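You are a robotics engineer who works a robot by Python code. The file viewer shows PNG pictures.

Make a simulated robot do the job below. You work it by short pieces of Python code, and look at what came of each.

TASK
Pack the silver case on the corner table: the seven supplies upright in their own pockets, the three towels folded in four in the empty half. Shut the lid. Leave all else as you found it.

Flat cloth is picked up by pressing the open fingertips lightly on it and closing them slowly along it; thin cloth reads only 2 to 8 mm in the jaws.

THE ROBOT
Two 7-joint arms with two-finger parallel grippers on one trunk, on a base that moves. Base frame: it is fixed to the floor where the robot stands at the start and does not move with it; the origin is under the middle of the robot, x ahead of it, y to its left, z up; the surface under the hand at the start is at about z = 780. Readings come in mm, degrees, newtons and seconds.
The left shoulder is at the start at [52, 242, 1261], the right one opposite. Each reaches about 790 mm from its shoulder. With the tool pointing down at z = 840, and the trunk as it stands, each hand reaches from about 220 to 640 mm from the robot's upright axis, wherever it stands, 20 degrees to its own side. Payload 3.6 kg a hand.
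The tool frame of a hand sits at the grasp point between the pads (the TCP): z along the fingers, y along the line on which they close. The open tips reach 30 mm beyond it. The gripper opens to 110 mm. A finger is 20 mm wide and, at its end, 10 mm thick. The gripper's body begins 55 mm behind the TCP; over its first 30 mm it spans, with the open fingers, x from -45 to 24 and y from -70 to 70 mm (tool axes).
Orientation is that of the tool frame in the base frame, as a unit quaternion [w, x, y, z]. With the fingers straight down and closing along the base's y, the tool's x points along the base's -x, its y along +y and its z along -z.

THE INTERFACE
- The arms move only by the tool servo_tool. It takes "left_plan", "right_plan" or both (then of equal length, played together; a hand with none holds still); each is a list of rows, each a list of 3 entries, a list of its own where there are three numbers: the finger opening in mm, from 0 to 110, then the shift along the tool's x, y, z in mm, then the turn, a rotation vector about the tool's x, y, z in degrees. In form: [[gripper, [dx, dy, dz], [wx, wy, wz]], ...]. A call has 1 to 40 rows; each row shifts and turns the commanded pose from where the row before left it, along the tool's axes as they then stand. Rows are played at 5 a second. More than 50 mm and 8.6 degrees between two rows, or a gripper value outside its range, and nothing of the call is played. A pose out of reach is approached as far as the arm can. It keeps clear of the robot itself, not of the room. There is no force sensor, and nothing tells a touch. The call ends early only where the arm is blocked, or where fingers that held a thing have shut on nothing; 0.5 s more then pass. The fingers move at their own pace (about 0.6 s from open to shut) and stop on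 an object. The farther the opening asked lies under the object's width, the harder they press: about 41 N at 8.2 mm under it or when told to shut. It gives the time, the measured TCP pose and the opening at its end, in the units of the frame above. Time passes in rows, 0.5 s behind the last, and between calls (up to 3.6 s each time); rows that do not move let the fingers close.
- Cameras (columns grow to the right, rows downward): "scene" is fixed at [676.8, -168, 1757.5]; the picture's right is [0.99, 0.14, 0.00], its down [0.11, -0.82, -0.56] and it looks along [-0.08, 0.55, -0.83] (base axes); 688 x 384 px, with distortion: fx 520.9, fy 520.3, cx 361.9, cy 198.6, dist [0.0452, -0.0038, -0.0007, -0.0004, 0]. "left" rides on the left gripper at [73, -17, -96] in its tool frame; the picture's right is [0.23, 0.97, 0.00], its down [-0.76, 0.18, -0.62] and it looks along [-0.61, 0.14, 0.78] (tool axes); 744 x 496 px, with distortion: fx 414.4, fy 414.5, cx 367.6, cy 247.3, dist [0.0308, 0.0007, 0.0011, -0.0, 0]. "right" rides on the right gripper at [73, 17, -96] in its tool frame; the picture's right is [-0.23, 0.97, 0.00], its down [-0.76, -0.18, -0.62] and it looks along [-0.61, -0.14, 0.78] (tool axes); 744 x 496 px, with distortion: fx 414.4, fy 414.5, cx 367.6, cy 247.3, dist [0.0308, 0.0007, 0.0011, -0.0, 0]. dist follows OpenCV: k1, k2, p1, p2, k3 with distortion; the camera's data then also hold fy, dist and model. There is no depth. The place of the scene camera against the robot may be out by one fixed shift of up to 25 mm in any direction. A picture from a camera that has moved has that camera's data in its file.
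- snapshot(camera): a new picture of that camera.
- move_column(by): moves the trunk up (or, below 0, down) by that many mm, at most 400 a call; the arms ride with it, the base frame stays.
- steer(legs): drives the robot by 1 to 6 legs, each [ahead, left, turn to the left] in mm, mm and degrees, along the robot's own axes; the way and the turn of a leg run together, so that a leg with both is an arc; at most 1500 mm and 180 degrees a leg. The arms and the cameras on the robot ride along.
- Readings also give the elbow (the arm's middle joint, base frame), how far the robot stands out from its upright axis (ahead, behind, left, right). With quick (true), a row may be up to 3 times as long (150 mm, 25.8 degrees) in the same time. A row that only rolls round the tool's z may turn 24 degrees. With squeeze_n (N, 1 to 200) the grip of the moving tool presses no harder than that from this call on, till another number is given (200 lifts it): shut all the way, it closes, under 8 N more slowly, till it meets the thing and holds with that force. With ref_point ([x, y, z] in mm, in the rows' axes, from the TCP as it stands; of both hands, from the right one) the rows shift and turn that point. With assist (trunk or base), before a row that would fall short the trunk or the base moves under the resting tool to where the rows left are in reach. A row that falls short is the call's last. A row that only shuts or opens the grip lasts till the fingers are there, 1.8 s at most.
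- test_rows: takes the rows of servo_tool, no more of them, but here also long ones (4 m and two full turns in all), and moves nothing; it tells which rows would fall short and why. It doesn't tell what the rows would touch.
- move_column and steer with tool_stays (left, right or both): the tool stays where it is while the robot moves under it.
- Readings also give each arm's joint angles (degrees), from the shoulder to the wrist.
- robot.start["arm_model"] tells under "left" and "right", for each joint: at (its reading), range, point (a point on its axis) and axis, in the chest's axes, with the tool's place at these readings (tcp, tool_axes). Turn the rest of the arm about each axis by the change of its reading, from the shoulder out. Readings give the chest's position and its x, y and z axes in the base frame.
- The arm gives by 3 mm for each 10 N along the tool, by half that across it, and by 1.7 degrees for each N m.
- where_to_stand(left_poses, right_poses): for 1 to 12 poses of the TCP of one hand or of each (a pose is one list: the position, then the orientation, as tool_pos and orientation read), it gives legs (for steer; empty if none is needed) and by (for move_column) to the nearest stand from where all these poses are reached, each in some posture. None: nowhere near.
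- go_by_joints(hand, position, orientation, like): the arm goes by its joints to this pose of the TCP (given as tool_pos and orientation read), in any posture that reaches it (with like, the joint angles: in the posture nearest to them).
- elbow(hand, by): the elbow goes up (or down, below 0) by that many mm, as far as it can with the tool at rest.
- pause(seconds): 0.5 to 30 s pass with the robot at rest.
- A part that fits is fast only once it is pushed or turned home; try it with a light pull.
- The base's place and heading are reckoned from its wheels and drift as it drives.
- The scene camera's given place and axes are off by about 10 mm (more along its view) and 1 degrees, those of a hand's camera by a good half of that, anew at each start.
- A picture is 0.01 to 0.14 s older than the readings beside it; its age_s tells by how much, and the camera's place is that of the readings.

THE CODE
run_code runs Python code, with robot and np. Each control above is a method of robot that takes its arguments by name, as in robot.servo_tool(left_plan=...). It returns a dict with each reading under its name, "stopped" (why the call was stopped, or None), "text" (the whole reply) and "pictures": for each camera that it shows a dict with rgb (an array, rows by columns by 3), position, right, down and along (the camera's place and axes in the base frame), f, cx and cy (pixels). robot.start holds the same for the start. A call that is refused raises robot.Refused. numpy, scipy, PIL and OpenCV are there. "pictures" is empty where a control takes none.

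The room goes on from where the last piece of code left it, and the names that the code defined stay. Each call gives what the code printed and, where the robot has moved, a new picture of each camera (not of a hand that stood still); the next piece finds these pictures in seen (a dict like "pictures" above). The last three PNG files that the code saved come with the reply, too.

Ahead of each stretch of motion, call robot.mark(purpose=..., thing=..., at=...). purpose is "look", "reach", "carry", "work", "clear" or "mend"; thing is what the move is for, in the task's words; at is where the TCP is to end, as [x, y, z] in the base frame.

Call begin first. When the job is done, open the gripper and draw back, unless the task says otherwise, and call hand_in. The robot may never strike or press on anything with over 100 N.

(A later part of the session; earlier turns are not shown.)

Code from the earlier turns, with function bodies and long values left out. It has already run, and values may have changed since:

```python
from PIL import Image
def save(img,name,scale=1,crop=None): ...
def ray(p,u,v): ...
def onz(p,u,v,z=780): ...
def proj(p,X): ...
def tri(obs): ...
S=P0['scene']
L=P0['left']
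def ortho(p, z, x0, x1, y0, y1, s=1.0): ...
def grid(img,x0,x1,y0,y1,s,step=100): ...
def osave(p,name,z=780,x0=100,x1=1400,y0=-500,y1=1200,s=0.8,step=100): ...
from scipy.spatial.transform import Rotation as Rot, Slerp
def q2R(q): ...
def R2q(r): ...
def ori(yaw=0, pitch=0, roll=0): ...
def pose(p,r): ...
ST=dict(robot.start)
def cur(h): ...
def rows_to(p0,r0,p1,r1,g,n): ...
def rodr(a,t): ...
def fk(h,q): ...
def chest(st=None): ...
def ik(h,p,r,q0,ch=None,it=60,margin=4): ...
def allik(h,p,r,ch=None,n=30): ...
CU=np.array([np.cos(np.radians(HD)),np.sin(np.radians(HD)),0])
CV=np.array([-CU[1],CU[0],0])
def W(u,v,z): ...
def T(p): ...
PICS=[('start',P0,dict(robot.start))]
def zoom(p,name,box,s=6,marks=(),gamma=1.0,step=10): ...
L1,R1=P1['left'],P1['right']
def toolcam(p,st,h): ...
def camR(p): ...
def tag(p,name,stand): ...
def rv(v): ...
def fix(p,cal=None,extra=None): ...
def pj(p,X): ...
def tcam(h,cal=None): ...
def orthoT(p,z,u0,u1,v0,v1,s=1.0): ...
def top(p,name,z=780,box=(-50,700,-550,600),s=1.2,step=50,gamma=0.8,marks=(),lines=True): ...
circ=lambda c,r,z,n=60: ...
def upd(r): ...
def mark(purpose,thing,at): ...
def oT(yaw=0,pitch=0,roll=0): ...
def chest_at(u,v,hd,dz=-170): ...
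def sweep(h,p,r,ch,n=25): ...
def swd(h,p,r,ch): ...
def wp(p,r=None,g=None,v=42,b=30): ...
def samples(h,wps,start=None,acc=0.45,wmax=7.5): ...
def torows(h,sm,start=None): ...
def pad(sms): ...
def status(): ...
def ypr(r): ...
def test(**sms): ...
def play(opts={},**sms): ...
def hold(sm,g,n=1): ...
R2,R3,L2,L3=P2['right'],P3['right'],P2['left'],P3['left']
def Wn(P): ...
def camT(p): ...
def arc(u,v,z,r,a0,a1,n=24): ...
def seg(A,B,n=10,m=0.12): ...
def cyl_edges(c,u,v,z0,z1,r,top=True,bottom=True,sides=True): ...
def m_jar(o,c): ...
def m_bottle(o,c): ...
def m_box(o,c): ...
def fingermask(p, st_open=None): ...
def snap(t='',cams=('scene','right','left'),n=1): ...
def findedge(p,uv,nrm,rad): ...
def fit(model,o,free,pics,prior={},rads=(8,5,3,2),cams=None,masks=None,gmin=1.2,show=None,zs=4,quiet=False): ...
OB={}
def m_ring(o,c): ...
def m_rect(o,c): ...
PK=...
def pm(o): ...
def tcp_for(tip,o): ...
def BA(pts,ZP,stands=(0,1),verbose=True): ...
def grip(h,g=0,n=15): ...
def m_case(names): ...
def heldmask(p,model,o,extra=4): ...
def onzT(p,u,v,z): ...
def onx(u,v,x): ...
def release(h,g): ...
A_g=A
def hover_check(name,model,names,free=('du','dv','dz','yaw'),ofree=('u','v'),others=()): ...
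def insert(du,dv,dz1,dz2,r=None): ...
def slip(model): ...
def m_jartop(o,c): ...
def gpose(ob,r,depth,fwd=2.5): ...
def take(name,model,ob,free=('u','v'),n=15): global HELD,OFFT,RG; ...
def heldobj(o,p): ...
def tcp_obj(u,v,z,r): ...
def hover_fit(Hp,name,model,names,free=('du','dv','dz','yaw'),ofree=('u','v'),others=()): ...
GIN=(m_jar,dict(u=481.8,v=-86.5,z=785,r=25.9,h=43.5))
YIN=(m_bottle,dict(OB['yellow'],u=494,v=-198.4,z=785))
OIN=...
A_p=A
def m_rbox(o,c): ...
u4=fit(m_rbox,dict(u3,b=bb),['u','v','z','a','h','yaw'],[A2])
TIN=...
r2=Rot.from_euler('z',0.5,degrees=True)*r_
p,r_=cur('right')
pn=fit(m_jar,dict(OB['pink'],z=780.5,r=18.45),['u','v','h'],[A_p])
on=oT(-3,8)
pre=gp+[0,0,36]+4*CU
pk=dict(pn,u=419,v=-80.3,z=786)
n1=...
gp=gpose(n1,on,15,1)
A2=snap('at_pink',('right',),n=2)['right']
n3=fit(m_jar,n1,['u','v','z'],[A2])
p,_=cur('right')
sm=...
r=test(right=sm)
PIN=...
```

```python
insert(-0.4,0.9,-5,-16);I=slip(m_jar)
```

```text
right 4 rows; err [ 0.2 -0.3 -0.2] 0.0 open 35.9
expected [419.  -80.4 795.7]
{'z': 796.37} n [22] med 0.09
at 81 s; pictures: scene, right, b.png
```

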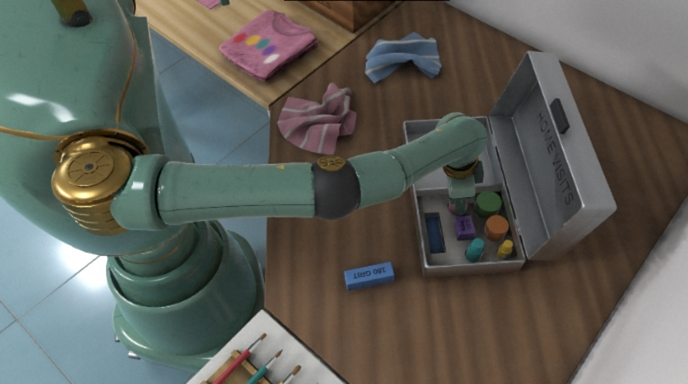

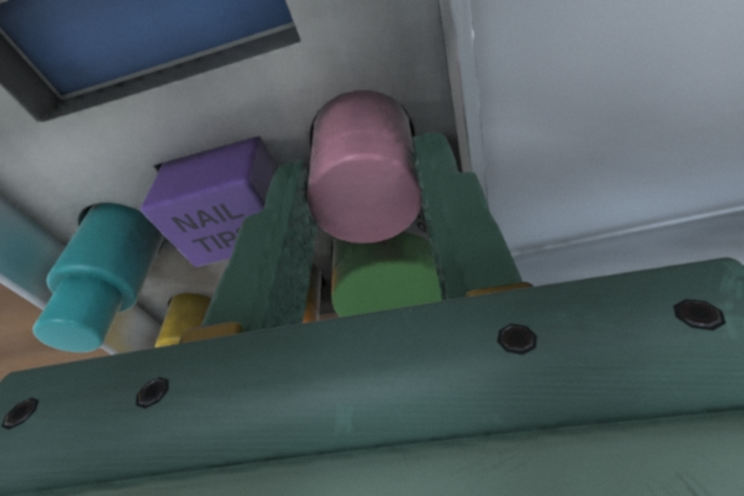

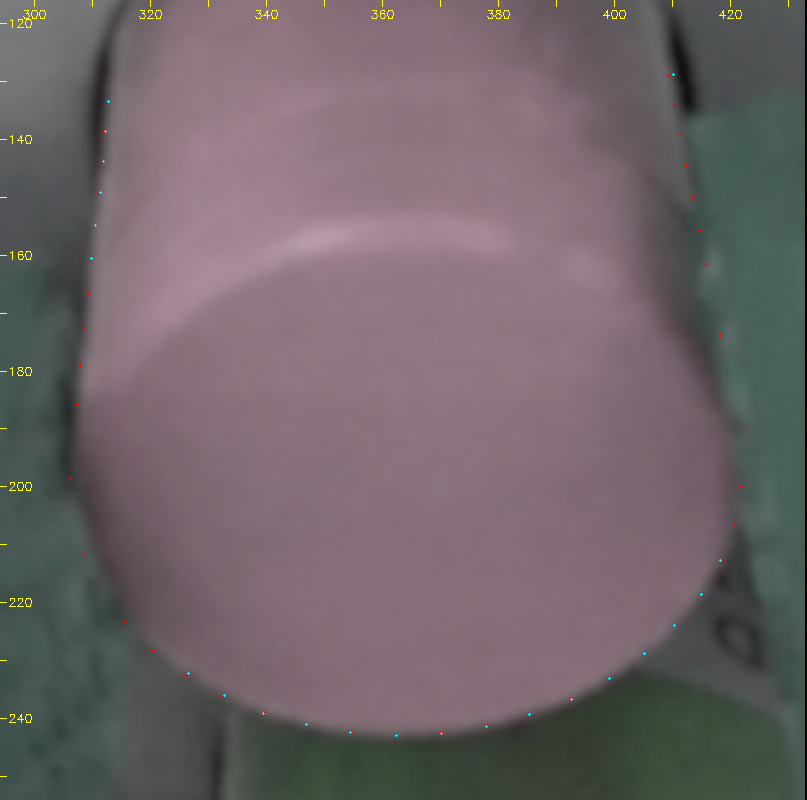

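```python
p,r_=cur('right');play(right=samples('right',[wp(p+[0,0,-9],r_,v=5)]))
p,r_=cur('right');mark('clear','the pink jar',p+[0,0,60])
release('right',41.5)
bl=dict(OB['blue'],z=782,a=95,b=30,h=32.5,rho=1.2)
bl=fit(m_rbox,bl,['u','v','yaw','h'],[A_g,PICS[[t for t,_,_ in PICS].index('pre_teal')][1]['right']],show='b.png')
ob_=oT(bl['yaw']-90,4);gp=gpose(bl,ob_,11,0.3);pre=gp+[0,0,38]
ob2=oT(-0.5,4);pk=dict(bl,u=363,v=-138.5,z=786)
sm=samples('right',[wp(p+[0,0,62]-10*CU,r_,41.5,b=25),wp(W(290,-175,900),oT(-50,5),90,b=80),wp(pre,ob_,110)])
r=test(right=sm+samples('right',[wp(gp,b=0),wp(gp+[0,0,70]),wp(gpose(pk,ob2,11)+[0,0,70],ob2),wp(gpose(pk,ob2,11))],start=sm[-1]))
if 'every row' in r['text']:
    mark('reach','the blue block',gp);play(right=sm)
    A=snap('pre_blue',('right','scene'),n=3)['right']
    b1=fit(m_rbox,bl,['u','v','a','b','h','yaw'],[A],show='a.png');status()
```

```text
right 2 rows; err [-0.1  0.1  0.7] 0.0 open 35.9
open 41.7
{'u': 217.99, 'v': -227.93, 'h': 31.2, 'yaw': 9.21} n [37, 29] med 0.73
31 rows; test: every row is in reach
right 14 rows; err [-0.5 -0.5 -0.5] 0.35 open 108.8
{'u': 218.18, 'v': -224.9, 'a': 93.63, 'b': 29.11, 'h': 34.27, 'yaw': 8.24} n [60] med 0.09
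right [ 217.2 -226.7  869.6] yaw/pitch/roll [-80.6   4.3  -0.1] open 108.8 q [ 109.   60. -118.  113. -122.   87.  -60.] elb [  72. -443. 1162.]
left [-80.4 478.4 997.9] yaw/pitch/roll [11.5 -0.3  0.2] open 110.0 q [ 21. 135. -32. 134. 133. -60.  32.] elb [-314.  471. 1358.]
chest [-222.6    5.7 1152.3] t 85.3
at 85 s; pictures: scene, right, b.png, a.png
```

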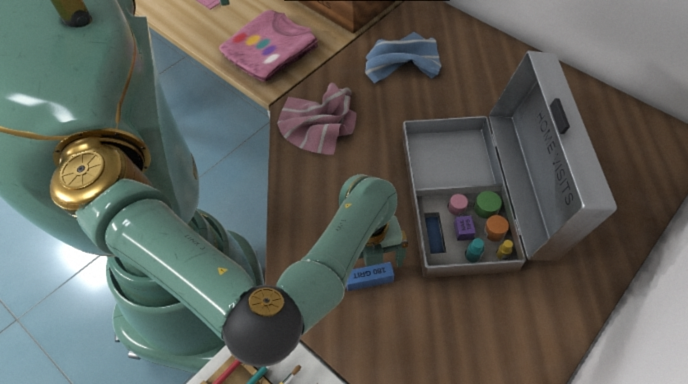

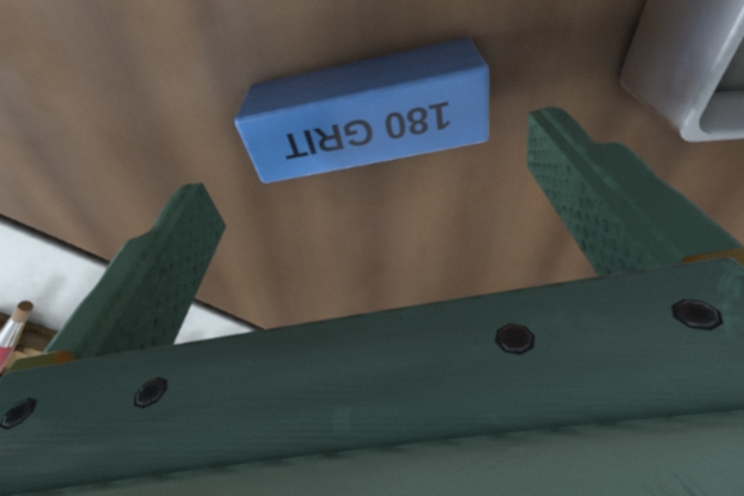

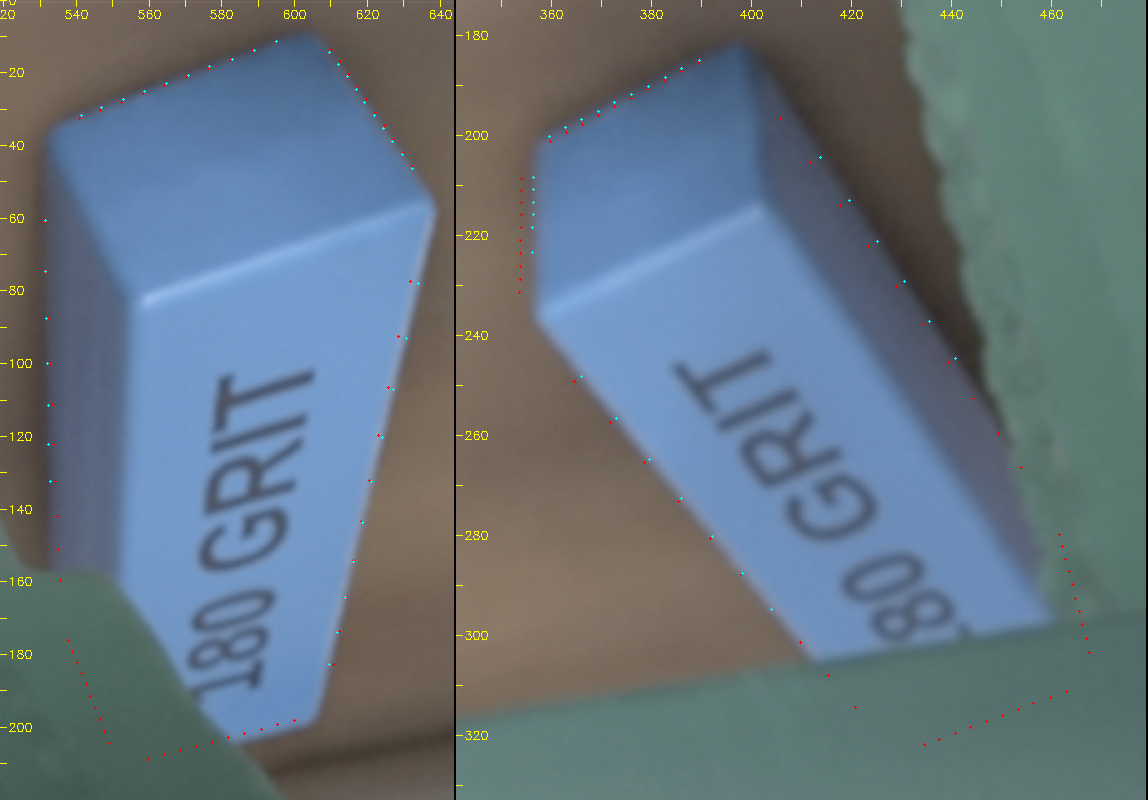

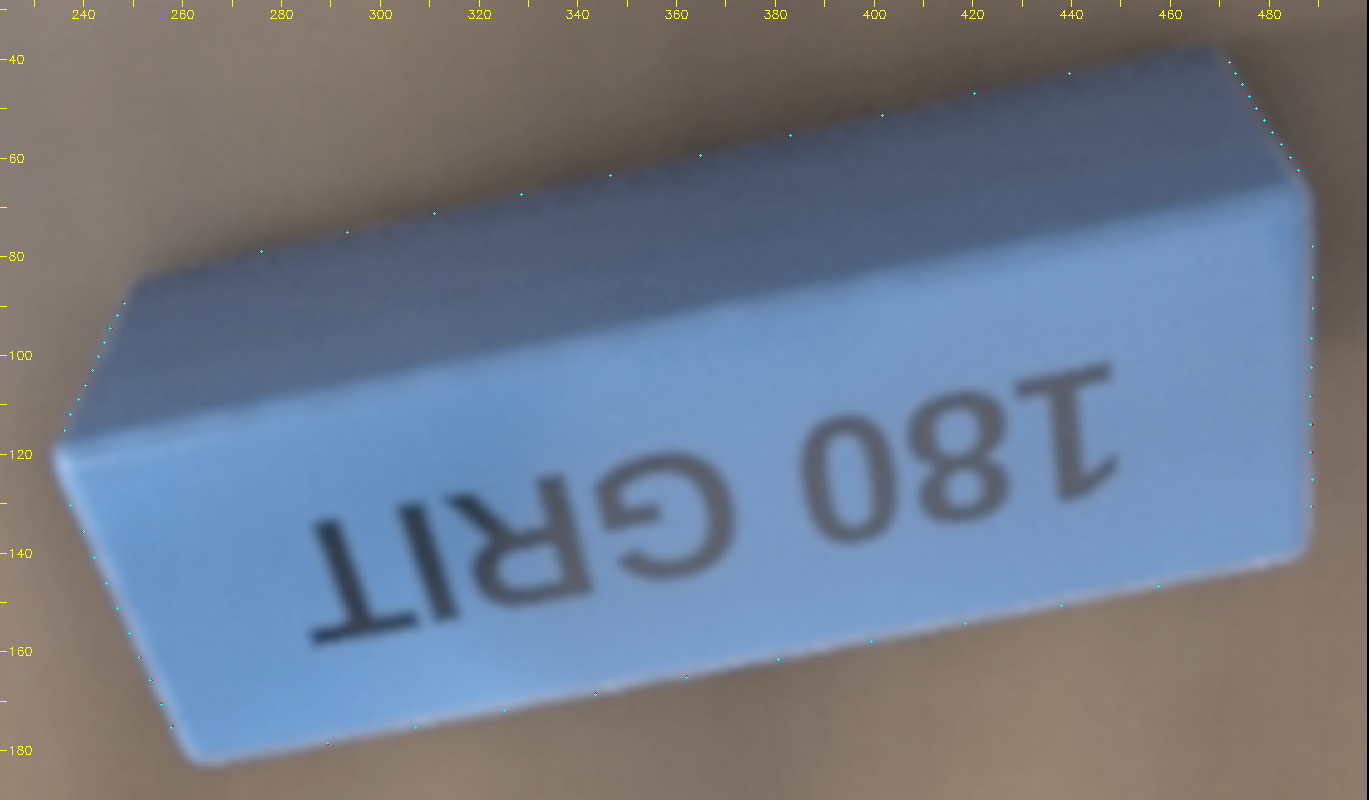

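```python
b1=fit(m_rbox,dict(b1,a=94.8),['u','v','z','b','h','yaw'],[A])
ob_=oT(b1['yaw']-90,4);gp=gpose(b1,ob_,12,0.3)
play(right=samples('right',[wp(gp+[0,0,18],ob_,110,b=8),wp(gp,ob_,110,v=12)]))
A2=snap('at_blue',('right',),n=2)['right']
grip('right',0,15)
b3=fit(m_rbox,dict(b1,a=ST['right_opening']+0.6),['u','v','z','b','h','yaw'],[A2])
G=snap('grip_blue',('right',),n=2)['right']
HELD=fit(m_rbox,b3,['u','v','yaw'],[G],rads=(5,3,2));pg,RG=cur('right');OFFT=RG.inv().apply(W(HELD['u'],HELD['v'],HELD['z'])-pg);print(OFFT,ypr(RG))
p,r_=cur('right');ob2=Rot.from_euler('z',89.45-HELD['yaw'],degrees=True)*r_;print(ypr(ob2))
sm=samples('right',[wp(p+[0,0,70],r_,b=30),wp(tcp_obj(300,-160,862,oT(-25,4)),oT(-25,4),b=50),wp(tcp_obj(363,-138.5,850,ob2),ob2,b=20),wp(tcp_obj(363,-138.5,811,ob2),ob2,v=18)])
r=test(right=sm)
if 'every row' in r['text'] and 92<ST['right_opening']<97:
    mark('carry','the blue block',tcp_obj(363,-138.5,786,ob2));play(right=sm)
    Hp=snap('hover',('right','scene'),n=3)['right'];status()
    KIN=(m_jar,dict(n3,u=419,v=-80.3,z=786))
    d,C,yh,q=hover_fit(Hp,'blue',m_rbox,['blue'],ofree=('u','v','yaw'),others=[GIN,YIN,OIN,TIN,PIN,KIN])
```

```text
{'u': 218.15, 'v': -225.84, 'z': 779.74, 'b': 29.47, 'h': 34.7, 'yaw': 8.24} n [60] med 0.09
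right 4 rows; err [ 0.7 -0.2 -0.3] 0.27 open 108.8
open 76.8
{'u': 215.7, 'v': -179.93, 'z': 787.33, 'b': -55.39, 'h': 134.82, 'yaw': 8.12} n [11] med 0.14
{'u': 215.53, 'v': -178.46, 'yaw': 7.88} n [12] med 1.29
[48.7  3.5 42.9] [-81.9   3.9   0.2]
[-0.3  3.9  0.2]
17 rows; test: every row is in reach
at 90 s; pictures: scene, right
```

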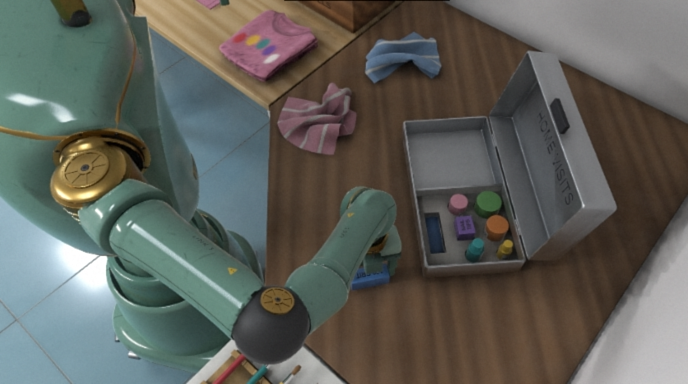

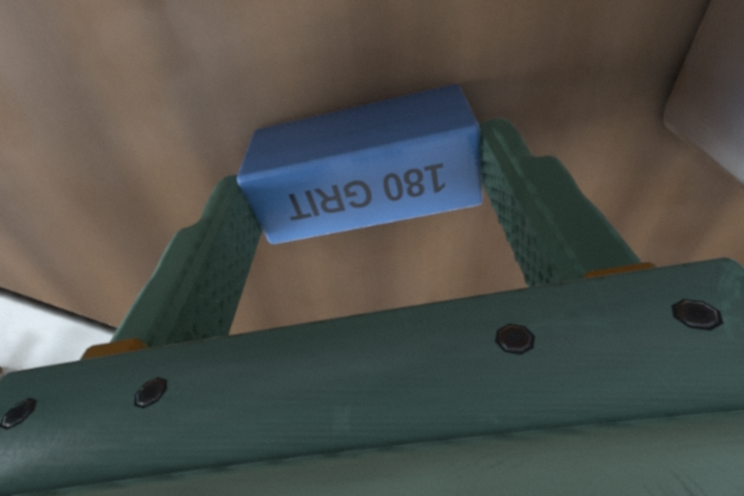

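```python
mark('mend','the blue block',cur('right')[0])
release('right',90)
G=snap('grip_blue',('right','scene'),n=2)['right']
b3=fit(m_rbox,b1,['u','v','z','b','h','yaw'],[A2],show='b.png')
HELD=fit(m_rbox,dict(b3,a=91),['u','v','a','yaw'],[G],rads=(5,3,2),show='a.png')
```

```text
open 89.7
{'u': 218.37, 'v': -225.69, 'z': 780.03, 'b': 29.73, 'h': 33.88, 'yaw': 8.24} n [53] med 0.11
{'u': 218.42, 'v': -226.41, 'a': 90.37, 'yaw': 8.03} n [38] med 0.09
at 91 s; pictures: scene, right, b.png, a.png
```

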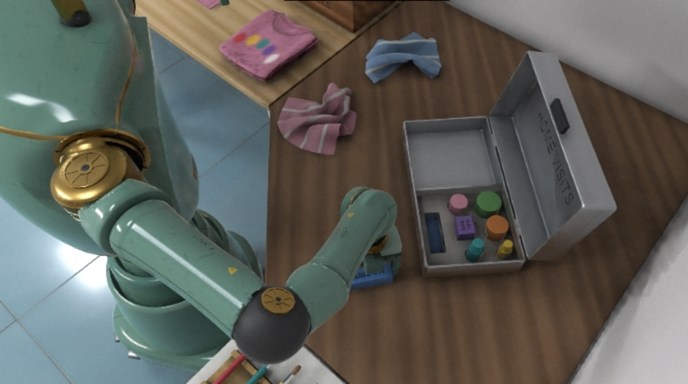

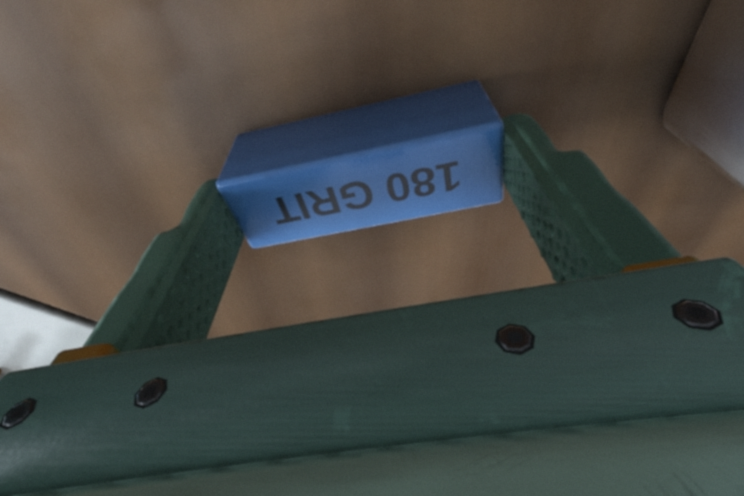

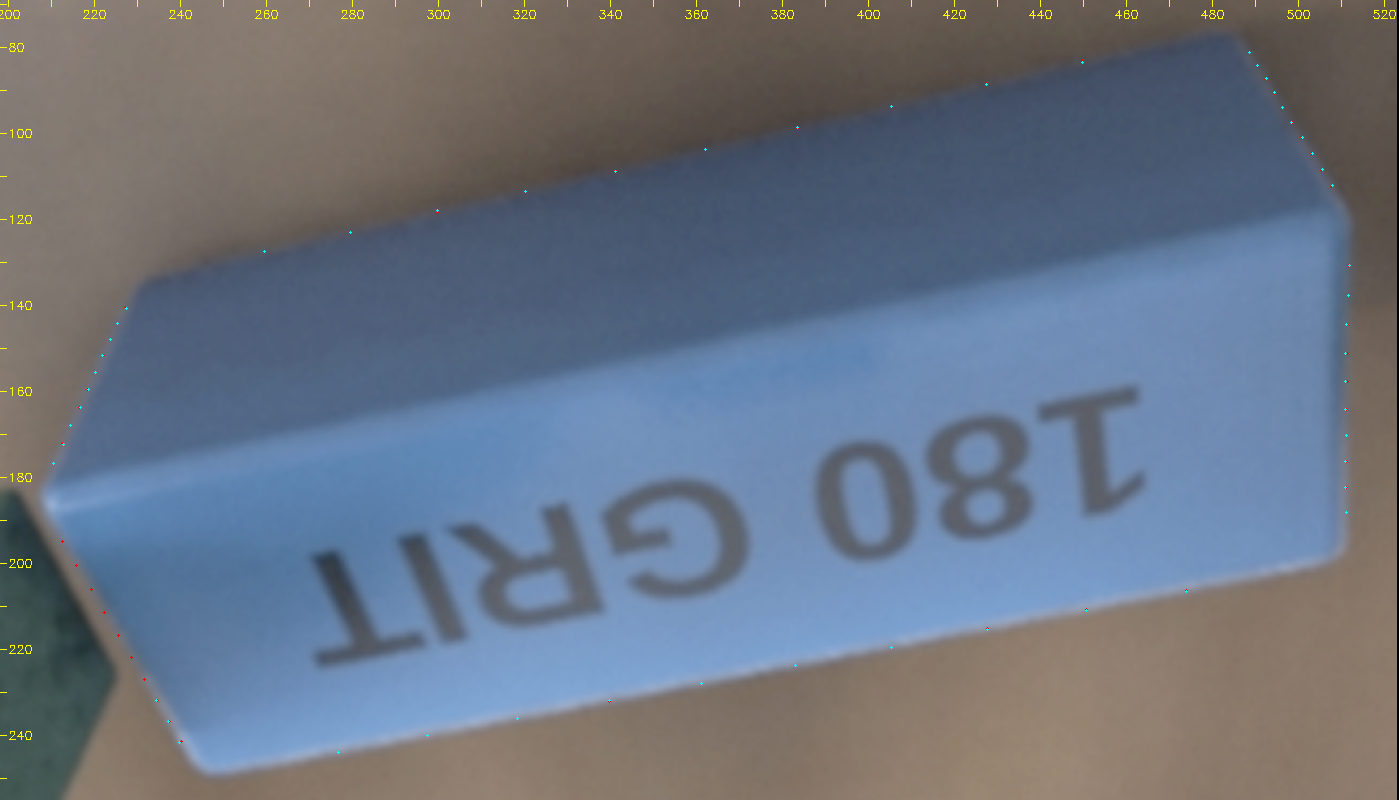

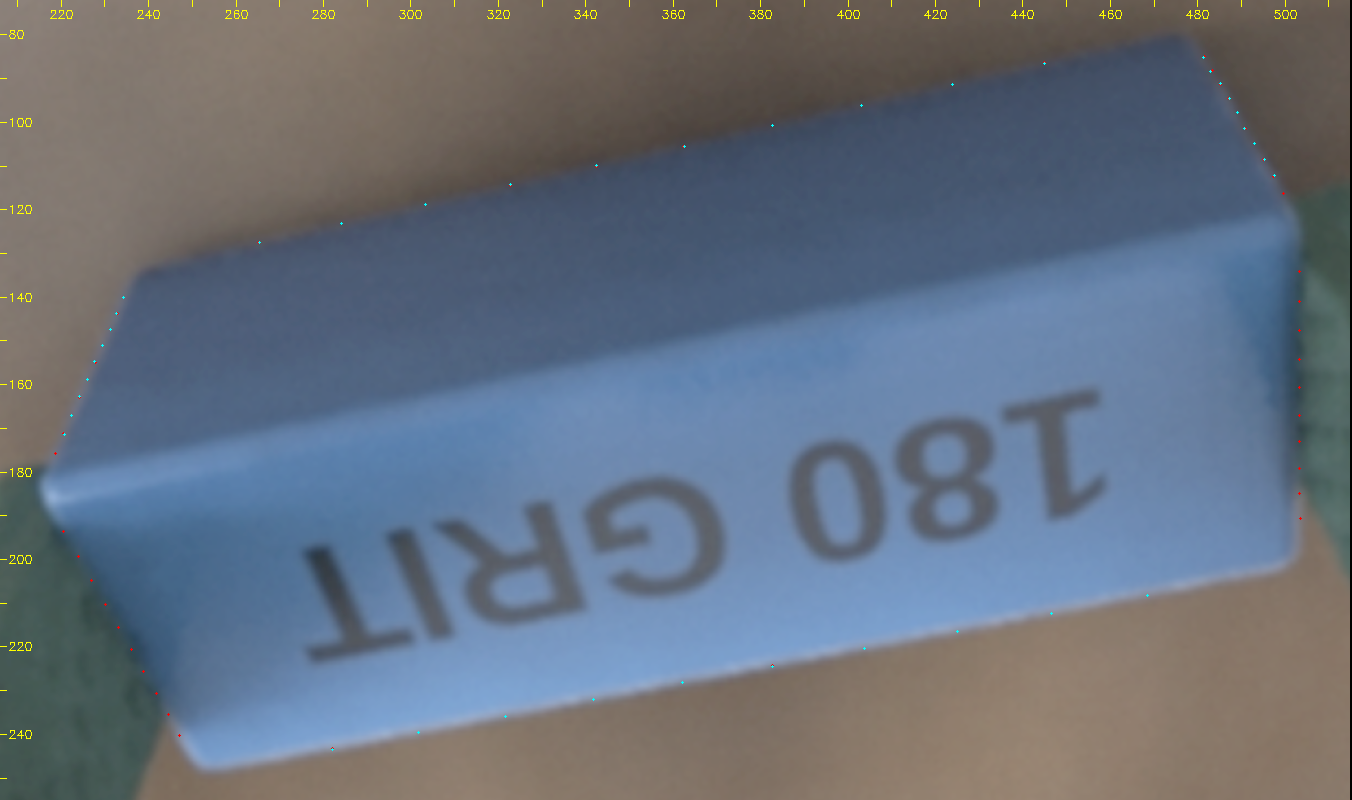

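```python
pg,RG=cur('right');OFFT=RG.inv().apply(W(HELD['u'],HELD['v'],HELD['z'])-pg);print(OFFT,ypr(RG))
p,r_=cur('right');ob2=Rot.from_euler('z',89.45-HELD['yaw'],degrees=True)*r_;print(ypr(ob2))
sm=samples('right',[wp(p+[0,0,72],r_,b=30,v=30),wp(tcp_obj(290,-165,864,oT(-25,4)),oT(-25,4),b=50),wp(tcp_obj(363,-138.5,850,ob2),ob2,b=20),wp(tcp_obj(363,-138.5,811,ob2),ob2,v=18)])
r=test(right=sm)
if 'every row' in r['text']:
    mark('carry','the blue block',tcp_obj(363,-138.5,786,ob2));play(right=sm)
    Hp=snap('hover',('right','scene'),n=3)['right'];status()
    KIN=(m_jar,dict(n3,u=419,v=-80.3,z=786))
    d,C,yh,q=hover_fit(Hp,'blue',m_rbox,['blue'],ofree=('u','v','yaw'),others=[GIN,YIN,OIN,TIN,PIN,KIN])
```

```text
[ 1.3 -0.7 52.9] [-82.    3.9   0.1]
[-0.6  3.9  0.1]
17 rows; test: every row is in reach
right 17 rows; err [-1.2  0.5 -0.2] 0.41 open 90.1
right [ 359.6 -137.3  863.7] yaw/pitch/roll [-0.3  4.1 -0.1] open 90.1 q [ 105.   34. -116.   73. -104.   77. -152.] elb [ 144. -320. 1155.]
left [-80.4 478.4 998. ] yaw/pitch/roll [11.5 -0.3  0.2] open 110.0 q [ 22. 135. -32. 134. 134. -60.  32.] elb [-315.  471. 1358.]
chest [-222.2    5.8 1151.1] t 94.5
{'u': 361.72, 'v': -137.7, 'yaw': 90.21} n [37] med 0.71
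held from TCP [ 362.  -138.1  810.8]
{'du': -3.85, 'dv': -1.56, 'dz': 0.3, 'yaw': -0.05} n [17] med 0.19
pocket by case 359.13 -137.7 801.8
{'u': 359.13, 'v': -137.7} n [17] med 0.19
pocket - object [-2.6  0.  -9. ]
at 95 s; pictures: scene, right, b.png, a.png
```

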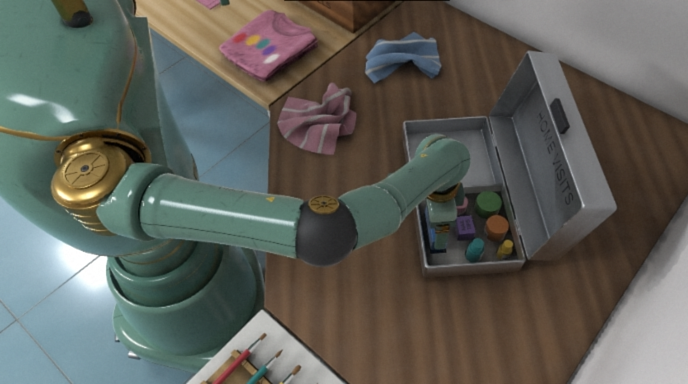

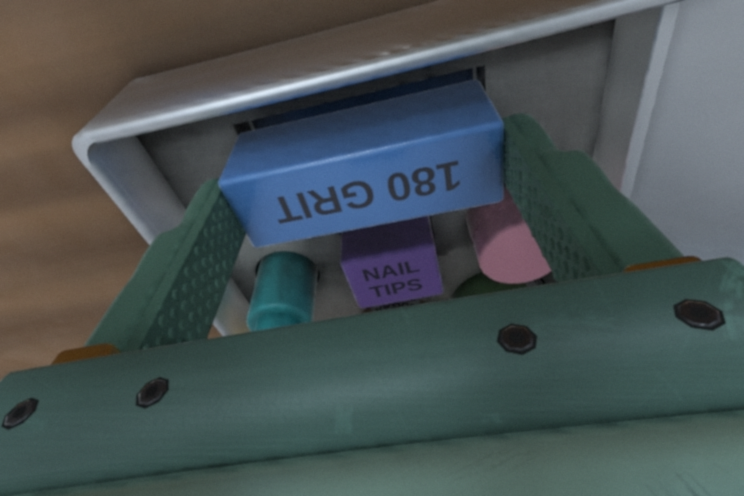

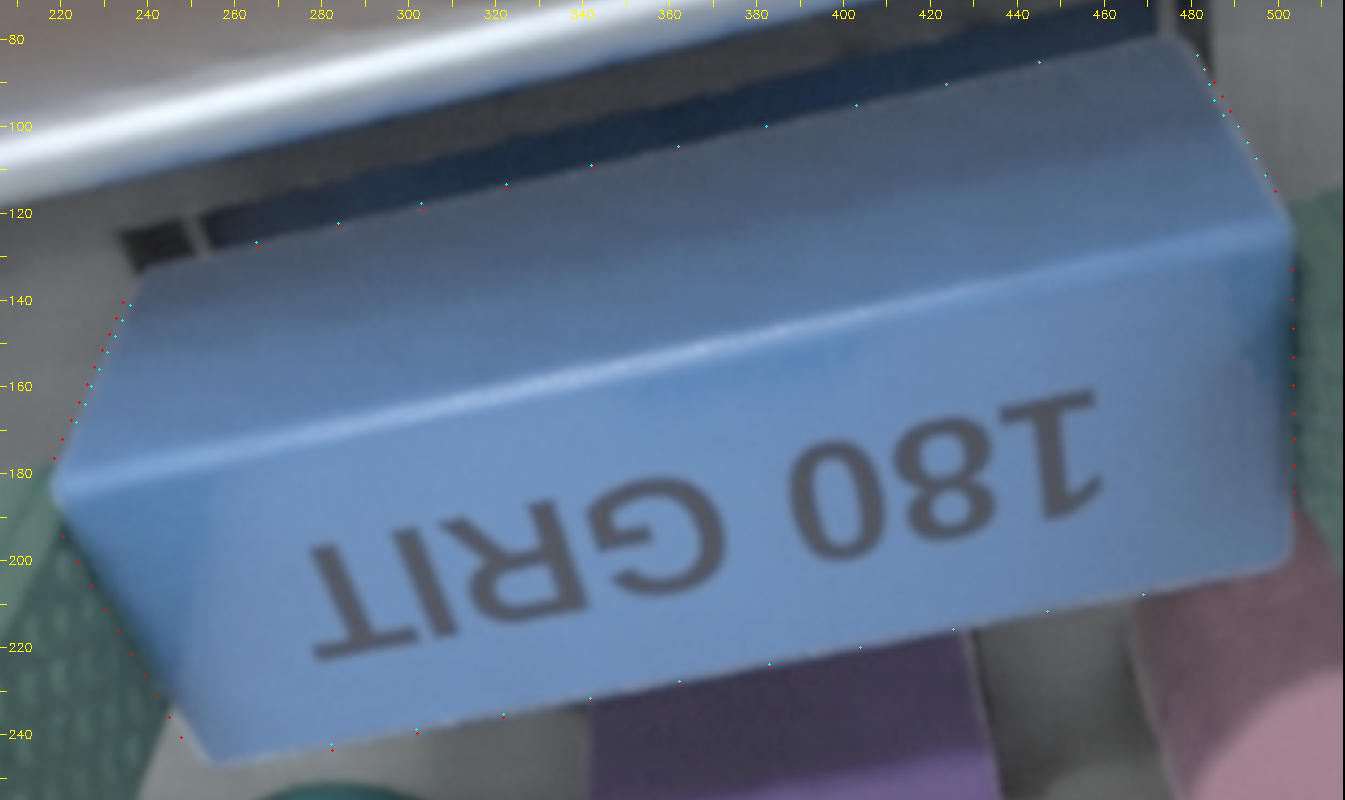

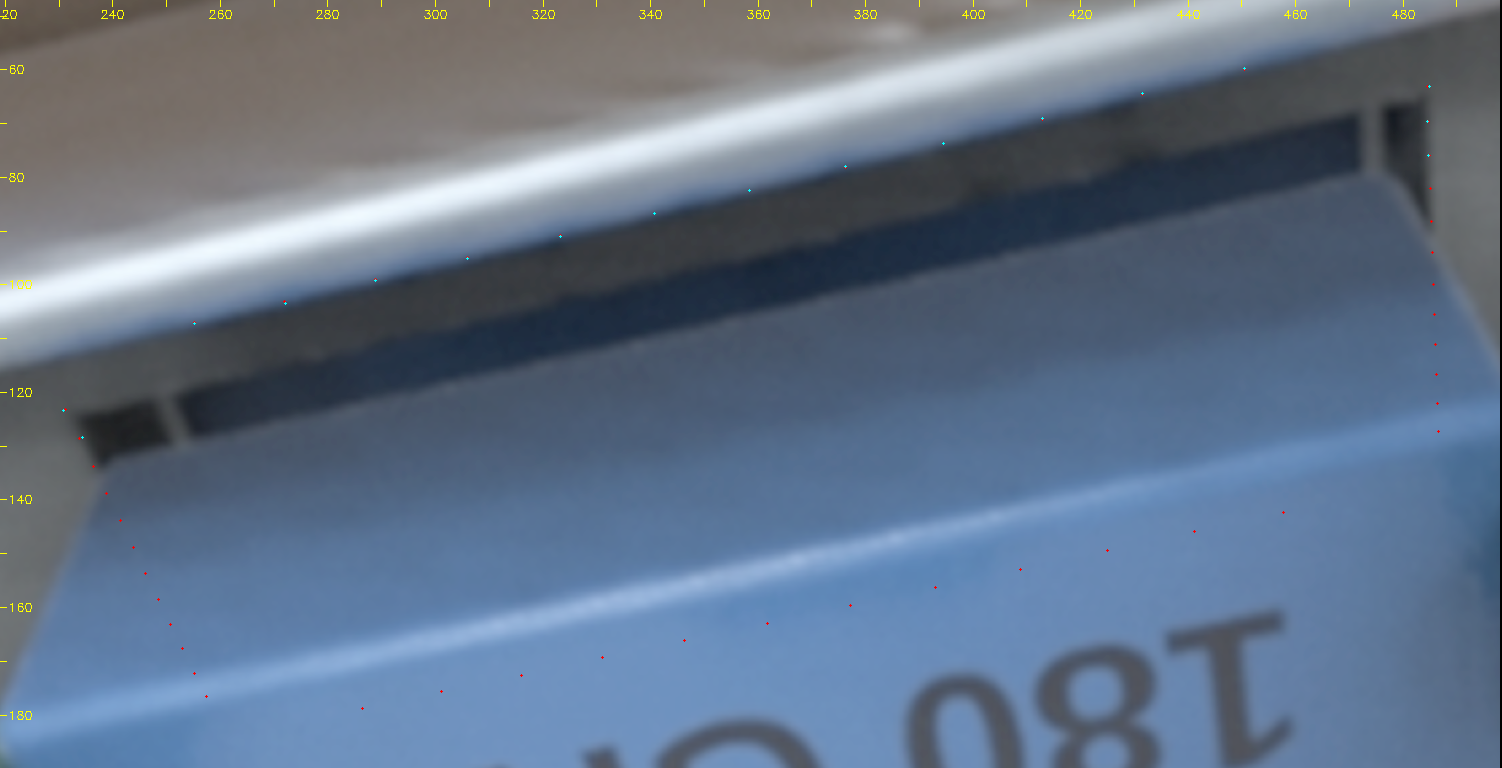

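```python
for z in(800.5,801.5,802.5):
    a,b=onzT(Hp,233.3,124.5,z),onzT(Hp,484.7,65.3,z);print(z,a,b,np.linalg.norm(a-b).round(2),(a+b)/2+[PK['blue']['a']/2+0.5,0,0],np.degrees(np.arctan2(-(b-a)[0],(b-a)[1])).round(2))
yh=fit(m_rbox,heldobj(HELD,Hp),['u','v','yaw','a'],[Hp],rads=(3,2));print(yh,PK['blue'])
```

```text
800.5 [ 347.7 -186.7  800.5] [347.9 -88.3 800.5] 98.41 [ 364.4 -137.5  800.5] -0.1
801.5 [ 347.3 -186.3  801.5] [347.5 -88.5 801.5] 97.78 [ 364.  -137.4  801.5] -0.1
802.5 [ 346.9 -185.8  802.5] [347.1 -88.7 802.5] 97.14 [ 363.6 -137.3  802.5] -0.1
{'u': 361.54, 'v': -137.25, 'a': 89.07, 'yaw': 89.73} n [38] med 0.12
{'u': 361.53667849395214, 'v': -137.2533828619722, 'z': np.float64(810.845431791829), 'a': 89.06867621584595, 'b': 29.728144424860623, 'h': 33.88267401847597, 'yaw': 89.7288354827592, 'rho': 1.2} {'u': 362.97373542679367, 'v': -136.20821105216763, 'z': 801.5, 'a': 32.269668928846784, 'b': 97.05448921339543, 'yaw': 0}
at 95 s; pictures: none, as the robot has not moved
```

```python
insert(2.0,-0.15,-3.5,-15);I=slip(m_rbox)
```

```text
right 4 rows; err [ 0.5 -0.2 -0.2] 0.11 open 90.1
expected [ 364.5 -138.5  795.6]
{'z': 794.51} n [21] med 0.34
at 96 s; pictures: scene, right, b.png
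```

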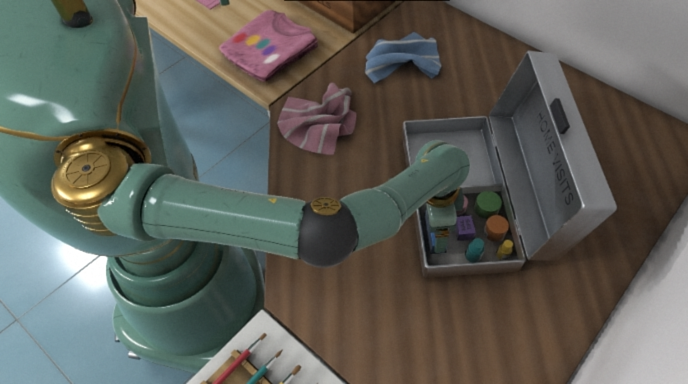

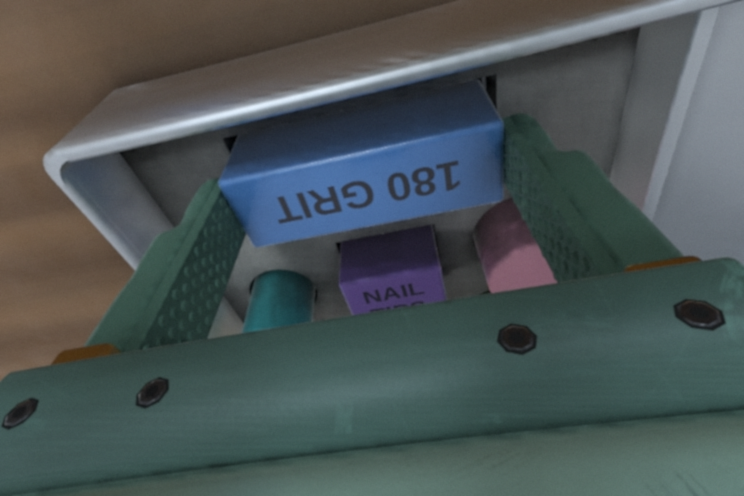

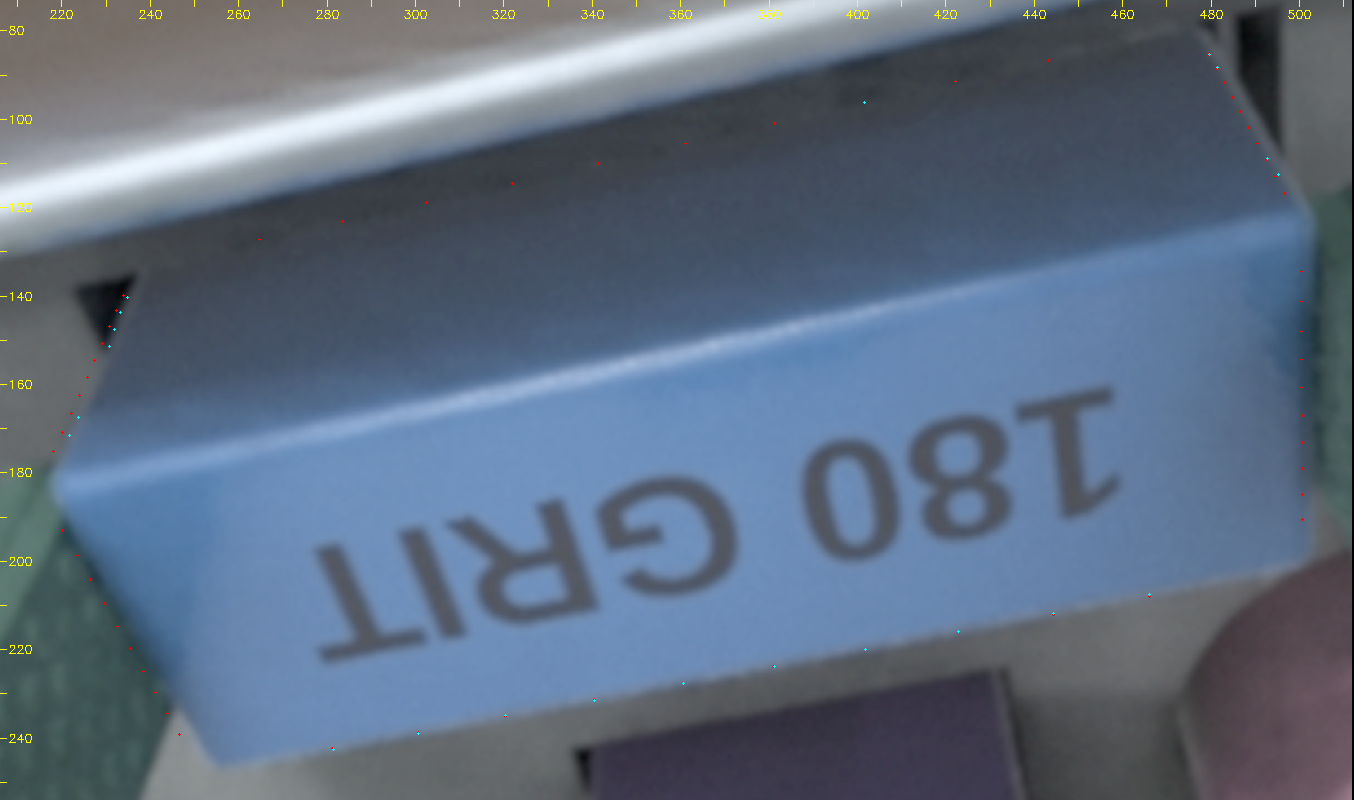

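```python
p,r_=cur('right');play(right=samples('right',[wp(p+[0,0,-8.5]-0.4*CU,r_,v=5)]))
p,r_=cur('right');mark('clear','the blue block',W(200,40,940))
release('right',102)
sm=samples('right',[wp(p+[0,0,75],r_,102,b=35),wp(W(170,70,945),oT(0,0),60)])
r=test(right=sm)
if 'every row' in r['text']: play(right=sm)
P5=snap('after_blue',n=3);status()
zoom(P5['scene'],'a.png',(400,170,560,300),7,gamma=0.7)
```

```text
right 2 rows; err [ 0.5 -0.2  0.4] 0.0 open 90.1
open 101.8
11 rows; test: every row is in reach
right 11 rows; err [-0.3 -0.7 -0.1] 0.05 open 71.8
right [169.7  69.3 944.9] yaw/pitch/roll [-0. -0.  0.] open 71.8 q [ 113.   14. -108.   98. -105.   88. -113.] elb [ 153. -211. 1208.]
left [-80.4 478.3 997.9] yaw/pitch/roll [11.5 -0.3  0.2] open 110.0 q [ 22. 135. -32. 134. 134. -60.  32.] elb [-315.  471. 1358.]
chest [-222.1    5.8 1151.1] t 99.9
at 100 s; pictures: scene, right, a.png
```

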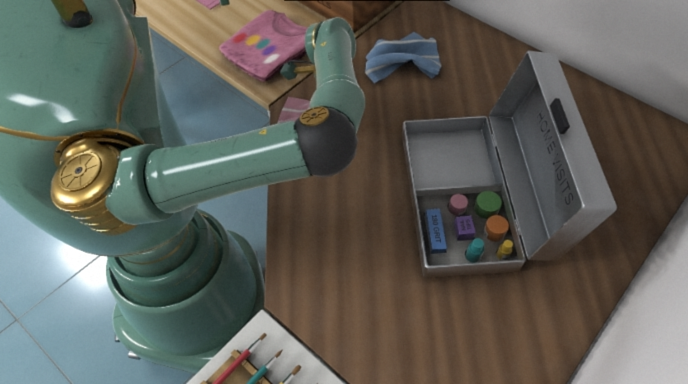

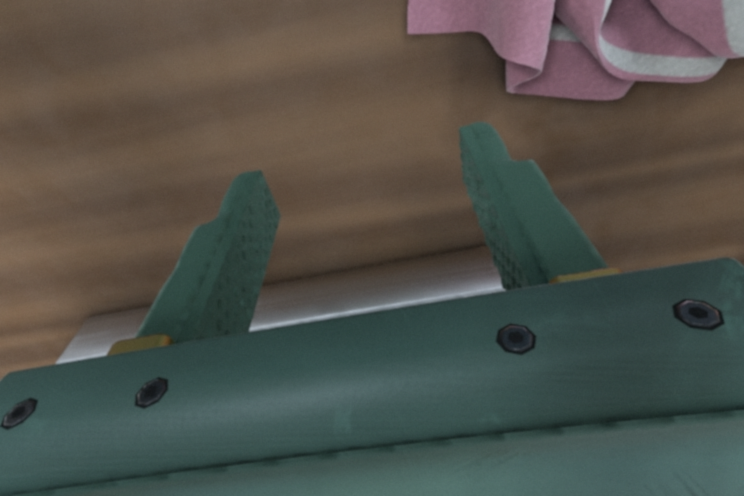

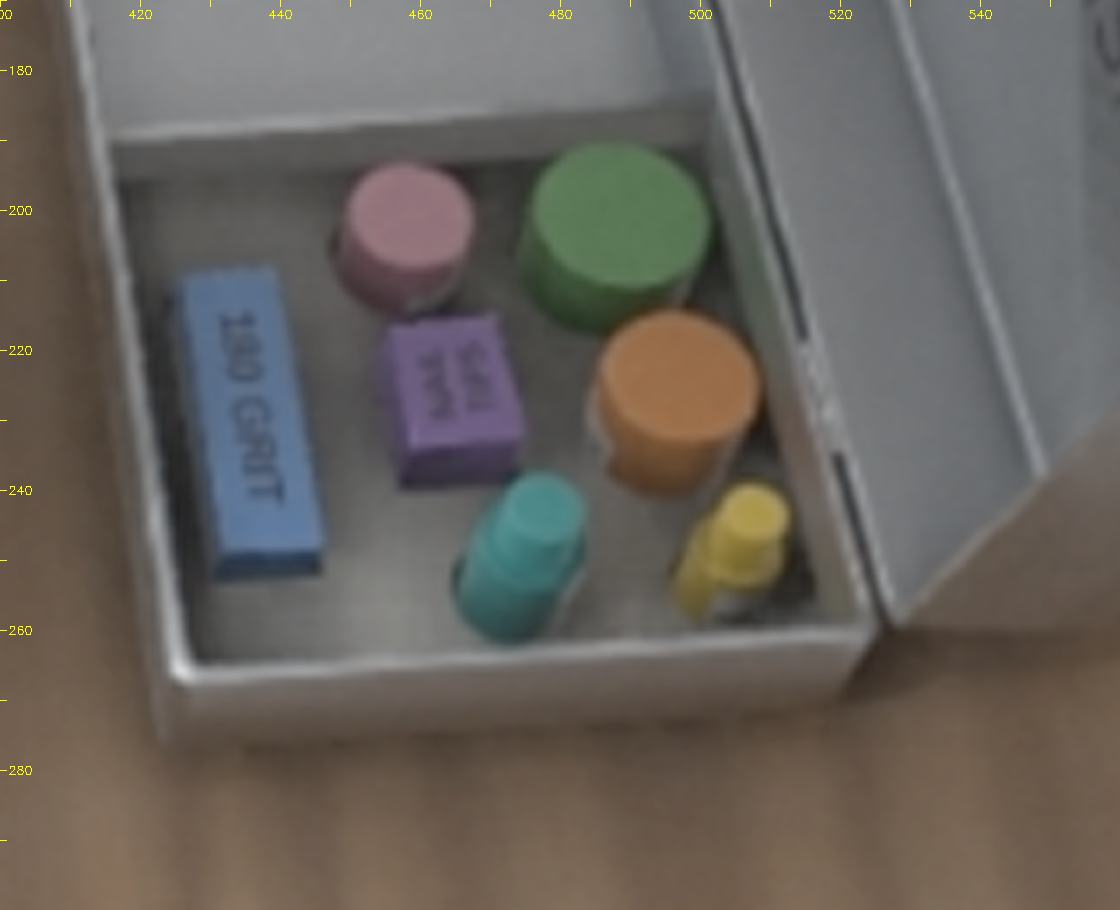

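```python
a=[top(p,None,z=783,box=(0,260,70,360),s=2.2,step=20,lines=False) for p in (L,R3,L1,P5['scene'] if False else S)]
Image.fromarray(np.vstack([np.hstack(a[:2]),np.hstack(a[2:])])).save('a.png')
a=[top(p,None,z=783,box=(220,500,290,560),s=2.6,step=20,lines=False) for p in (L1,S)]
Image.fromarray(np.hstack(a)).save('b.png')
zoom(L1,'c.png',(220,210,380,360),6)
e=np.array([onzT(L,u/2,v/2,782) for u,v in((835,476),(850,430),(893,362),(930,328),(965,305),(1020,286),(1068,281),(1110,287),(1147,299),(1212,325))]);print(e,np.cumsum(np.linalg.norm(np.diff(e,axis=0),axis=1)))
```

```text
[[160.8  97.8 782. ]
 [126.3 102.9 782. ]
 [ 79.8 121.5 782. ]
 [ 58.3 138.4 782. ]
 [ 44.2 154.6 782. ]
 [ 32.6 181.2 782. ]
 [ 29.1 205.5 782. ]
 [ 31.7 228.4 782. ]
 [ 37.8 250.  782. ]
 [ 51.7 289.9 782. ]] [ 34.9  84.9 112.3 133.8 162.8 187.4 210.4 232.8 275.1]
at 100 s; pictures: a.png, b.png, c.png
```

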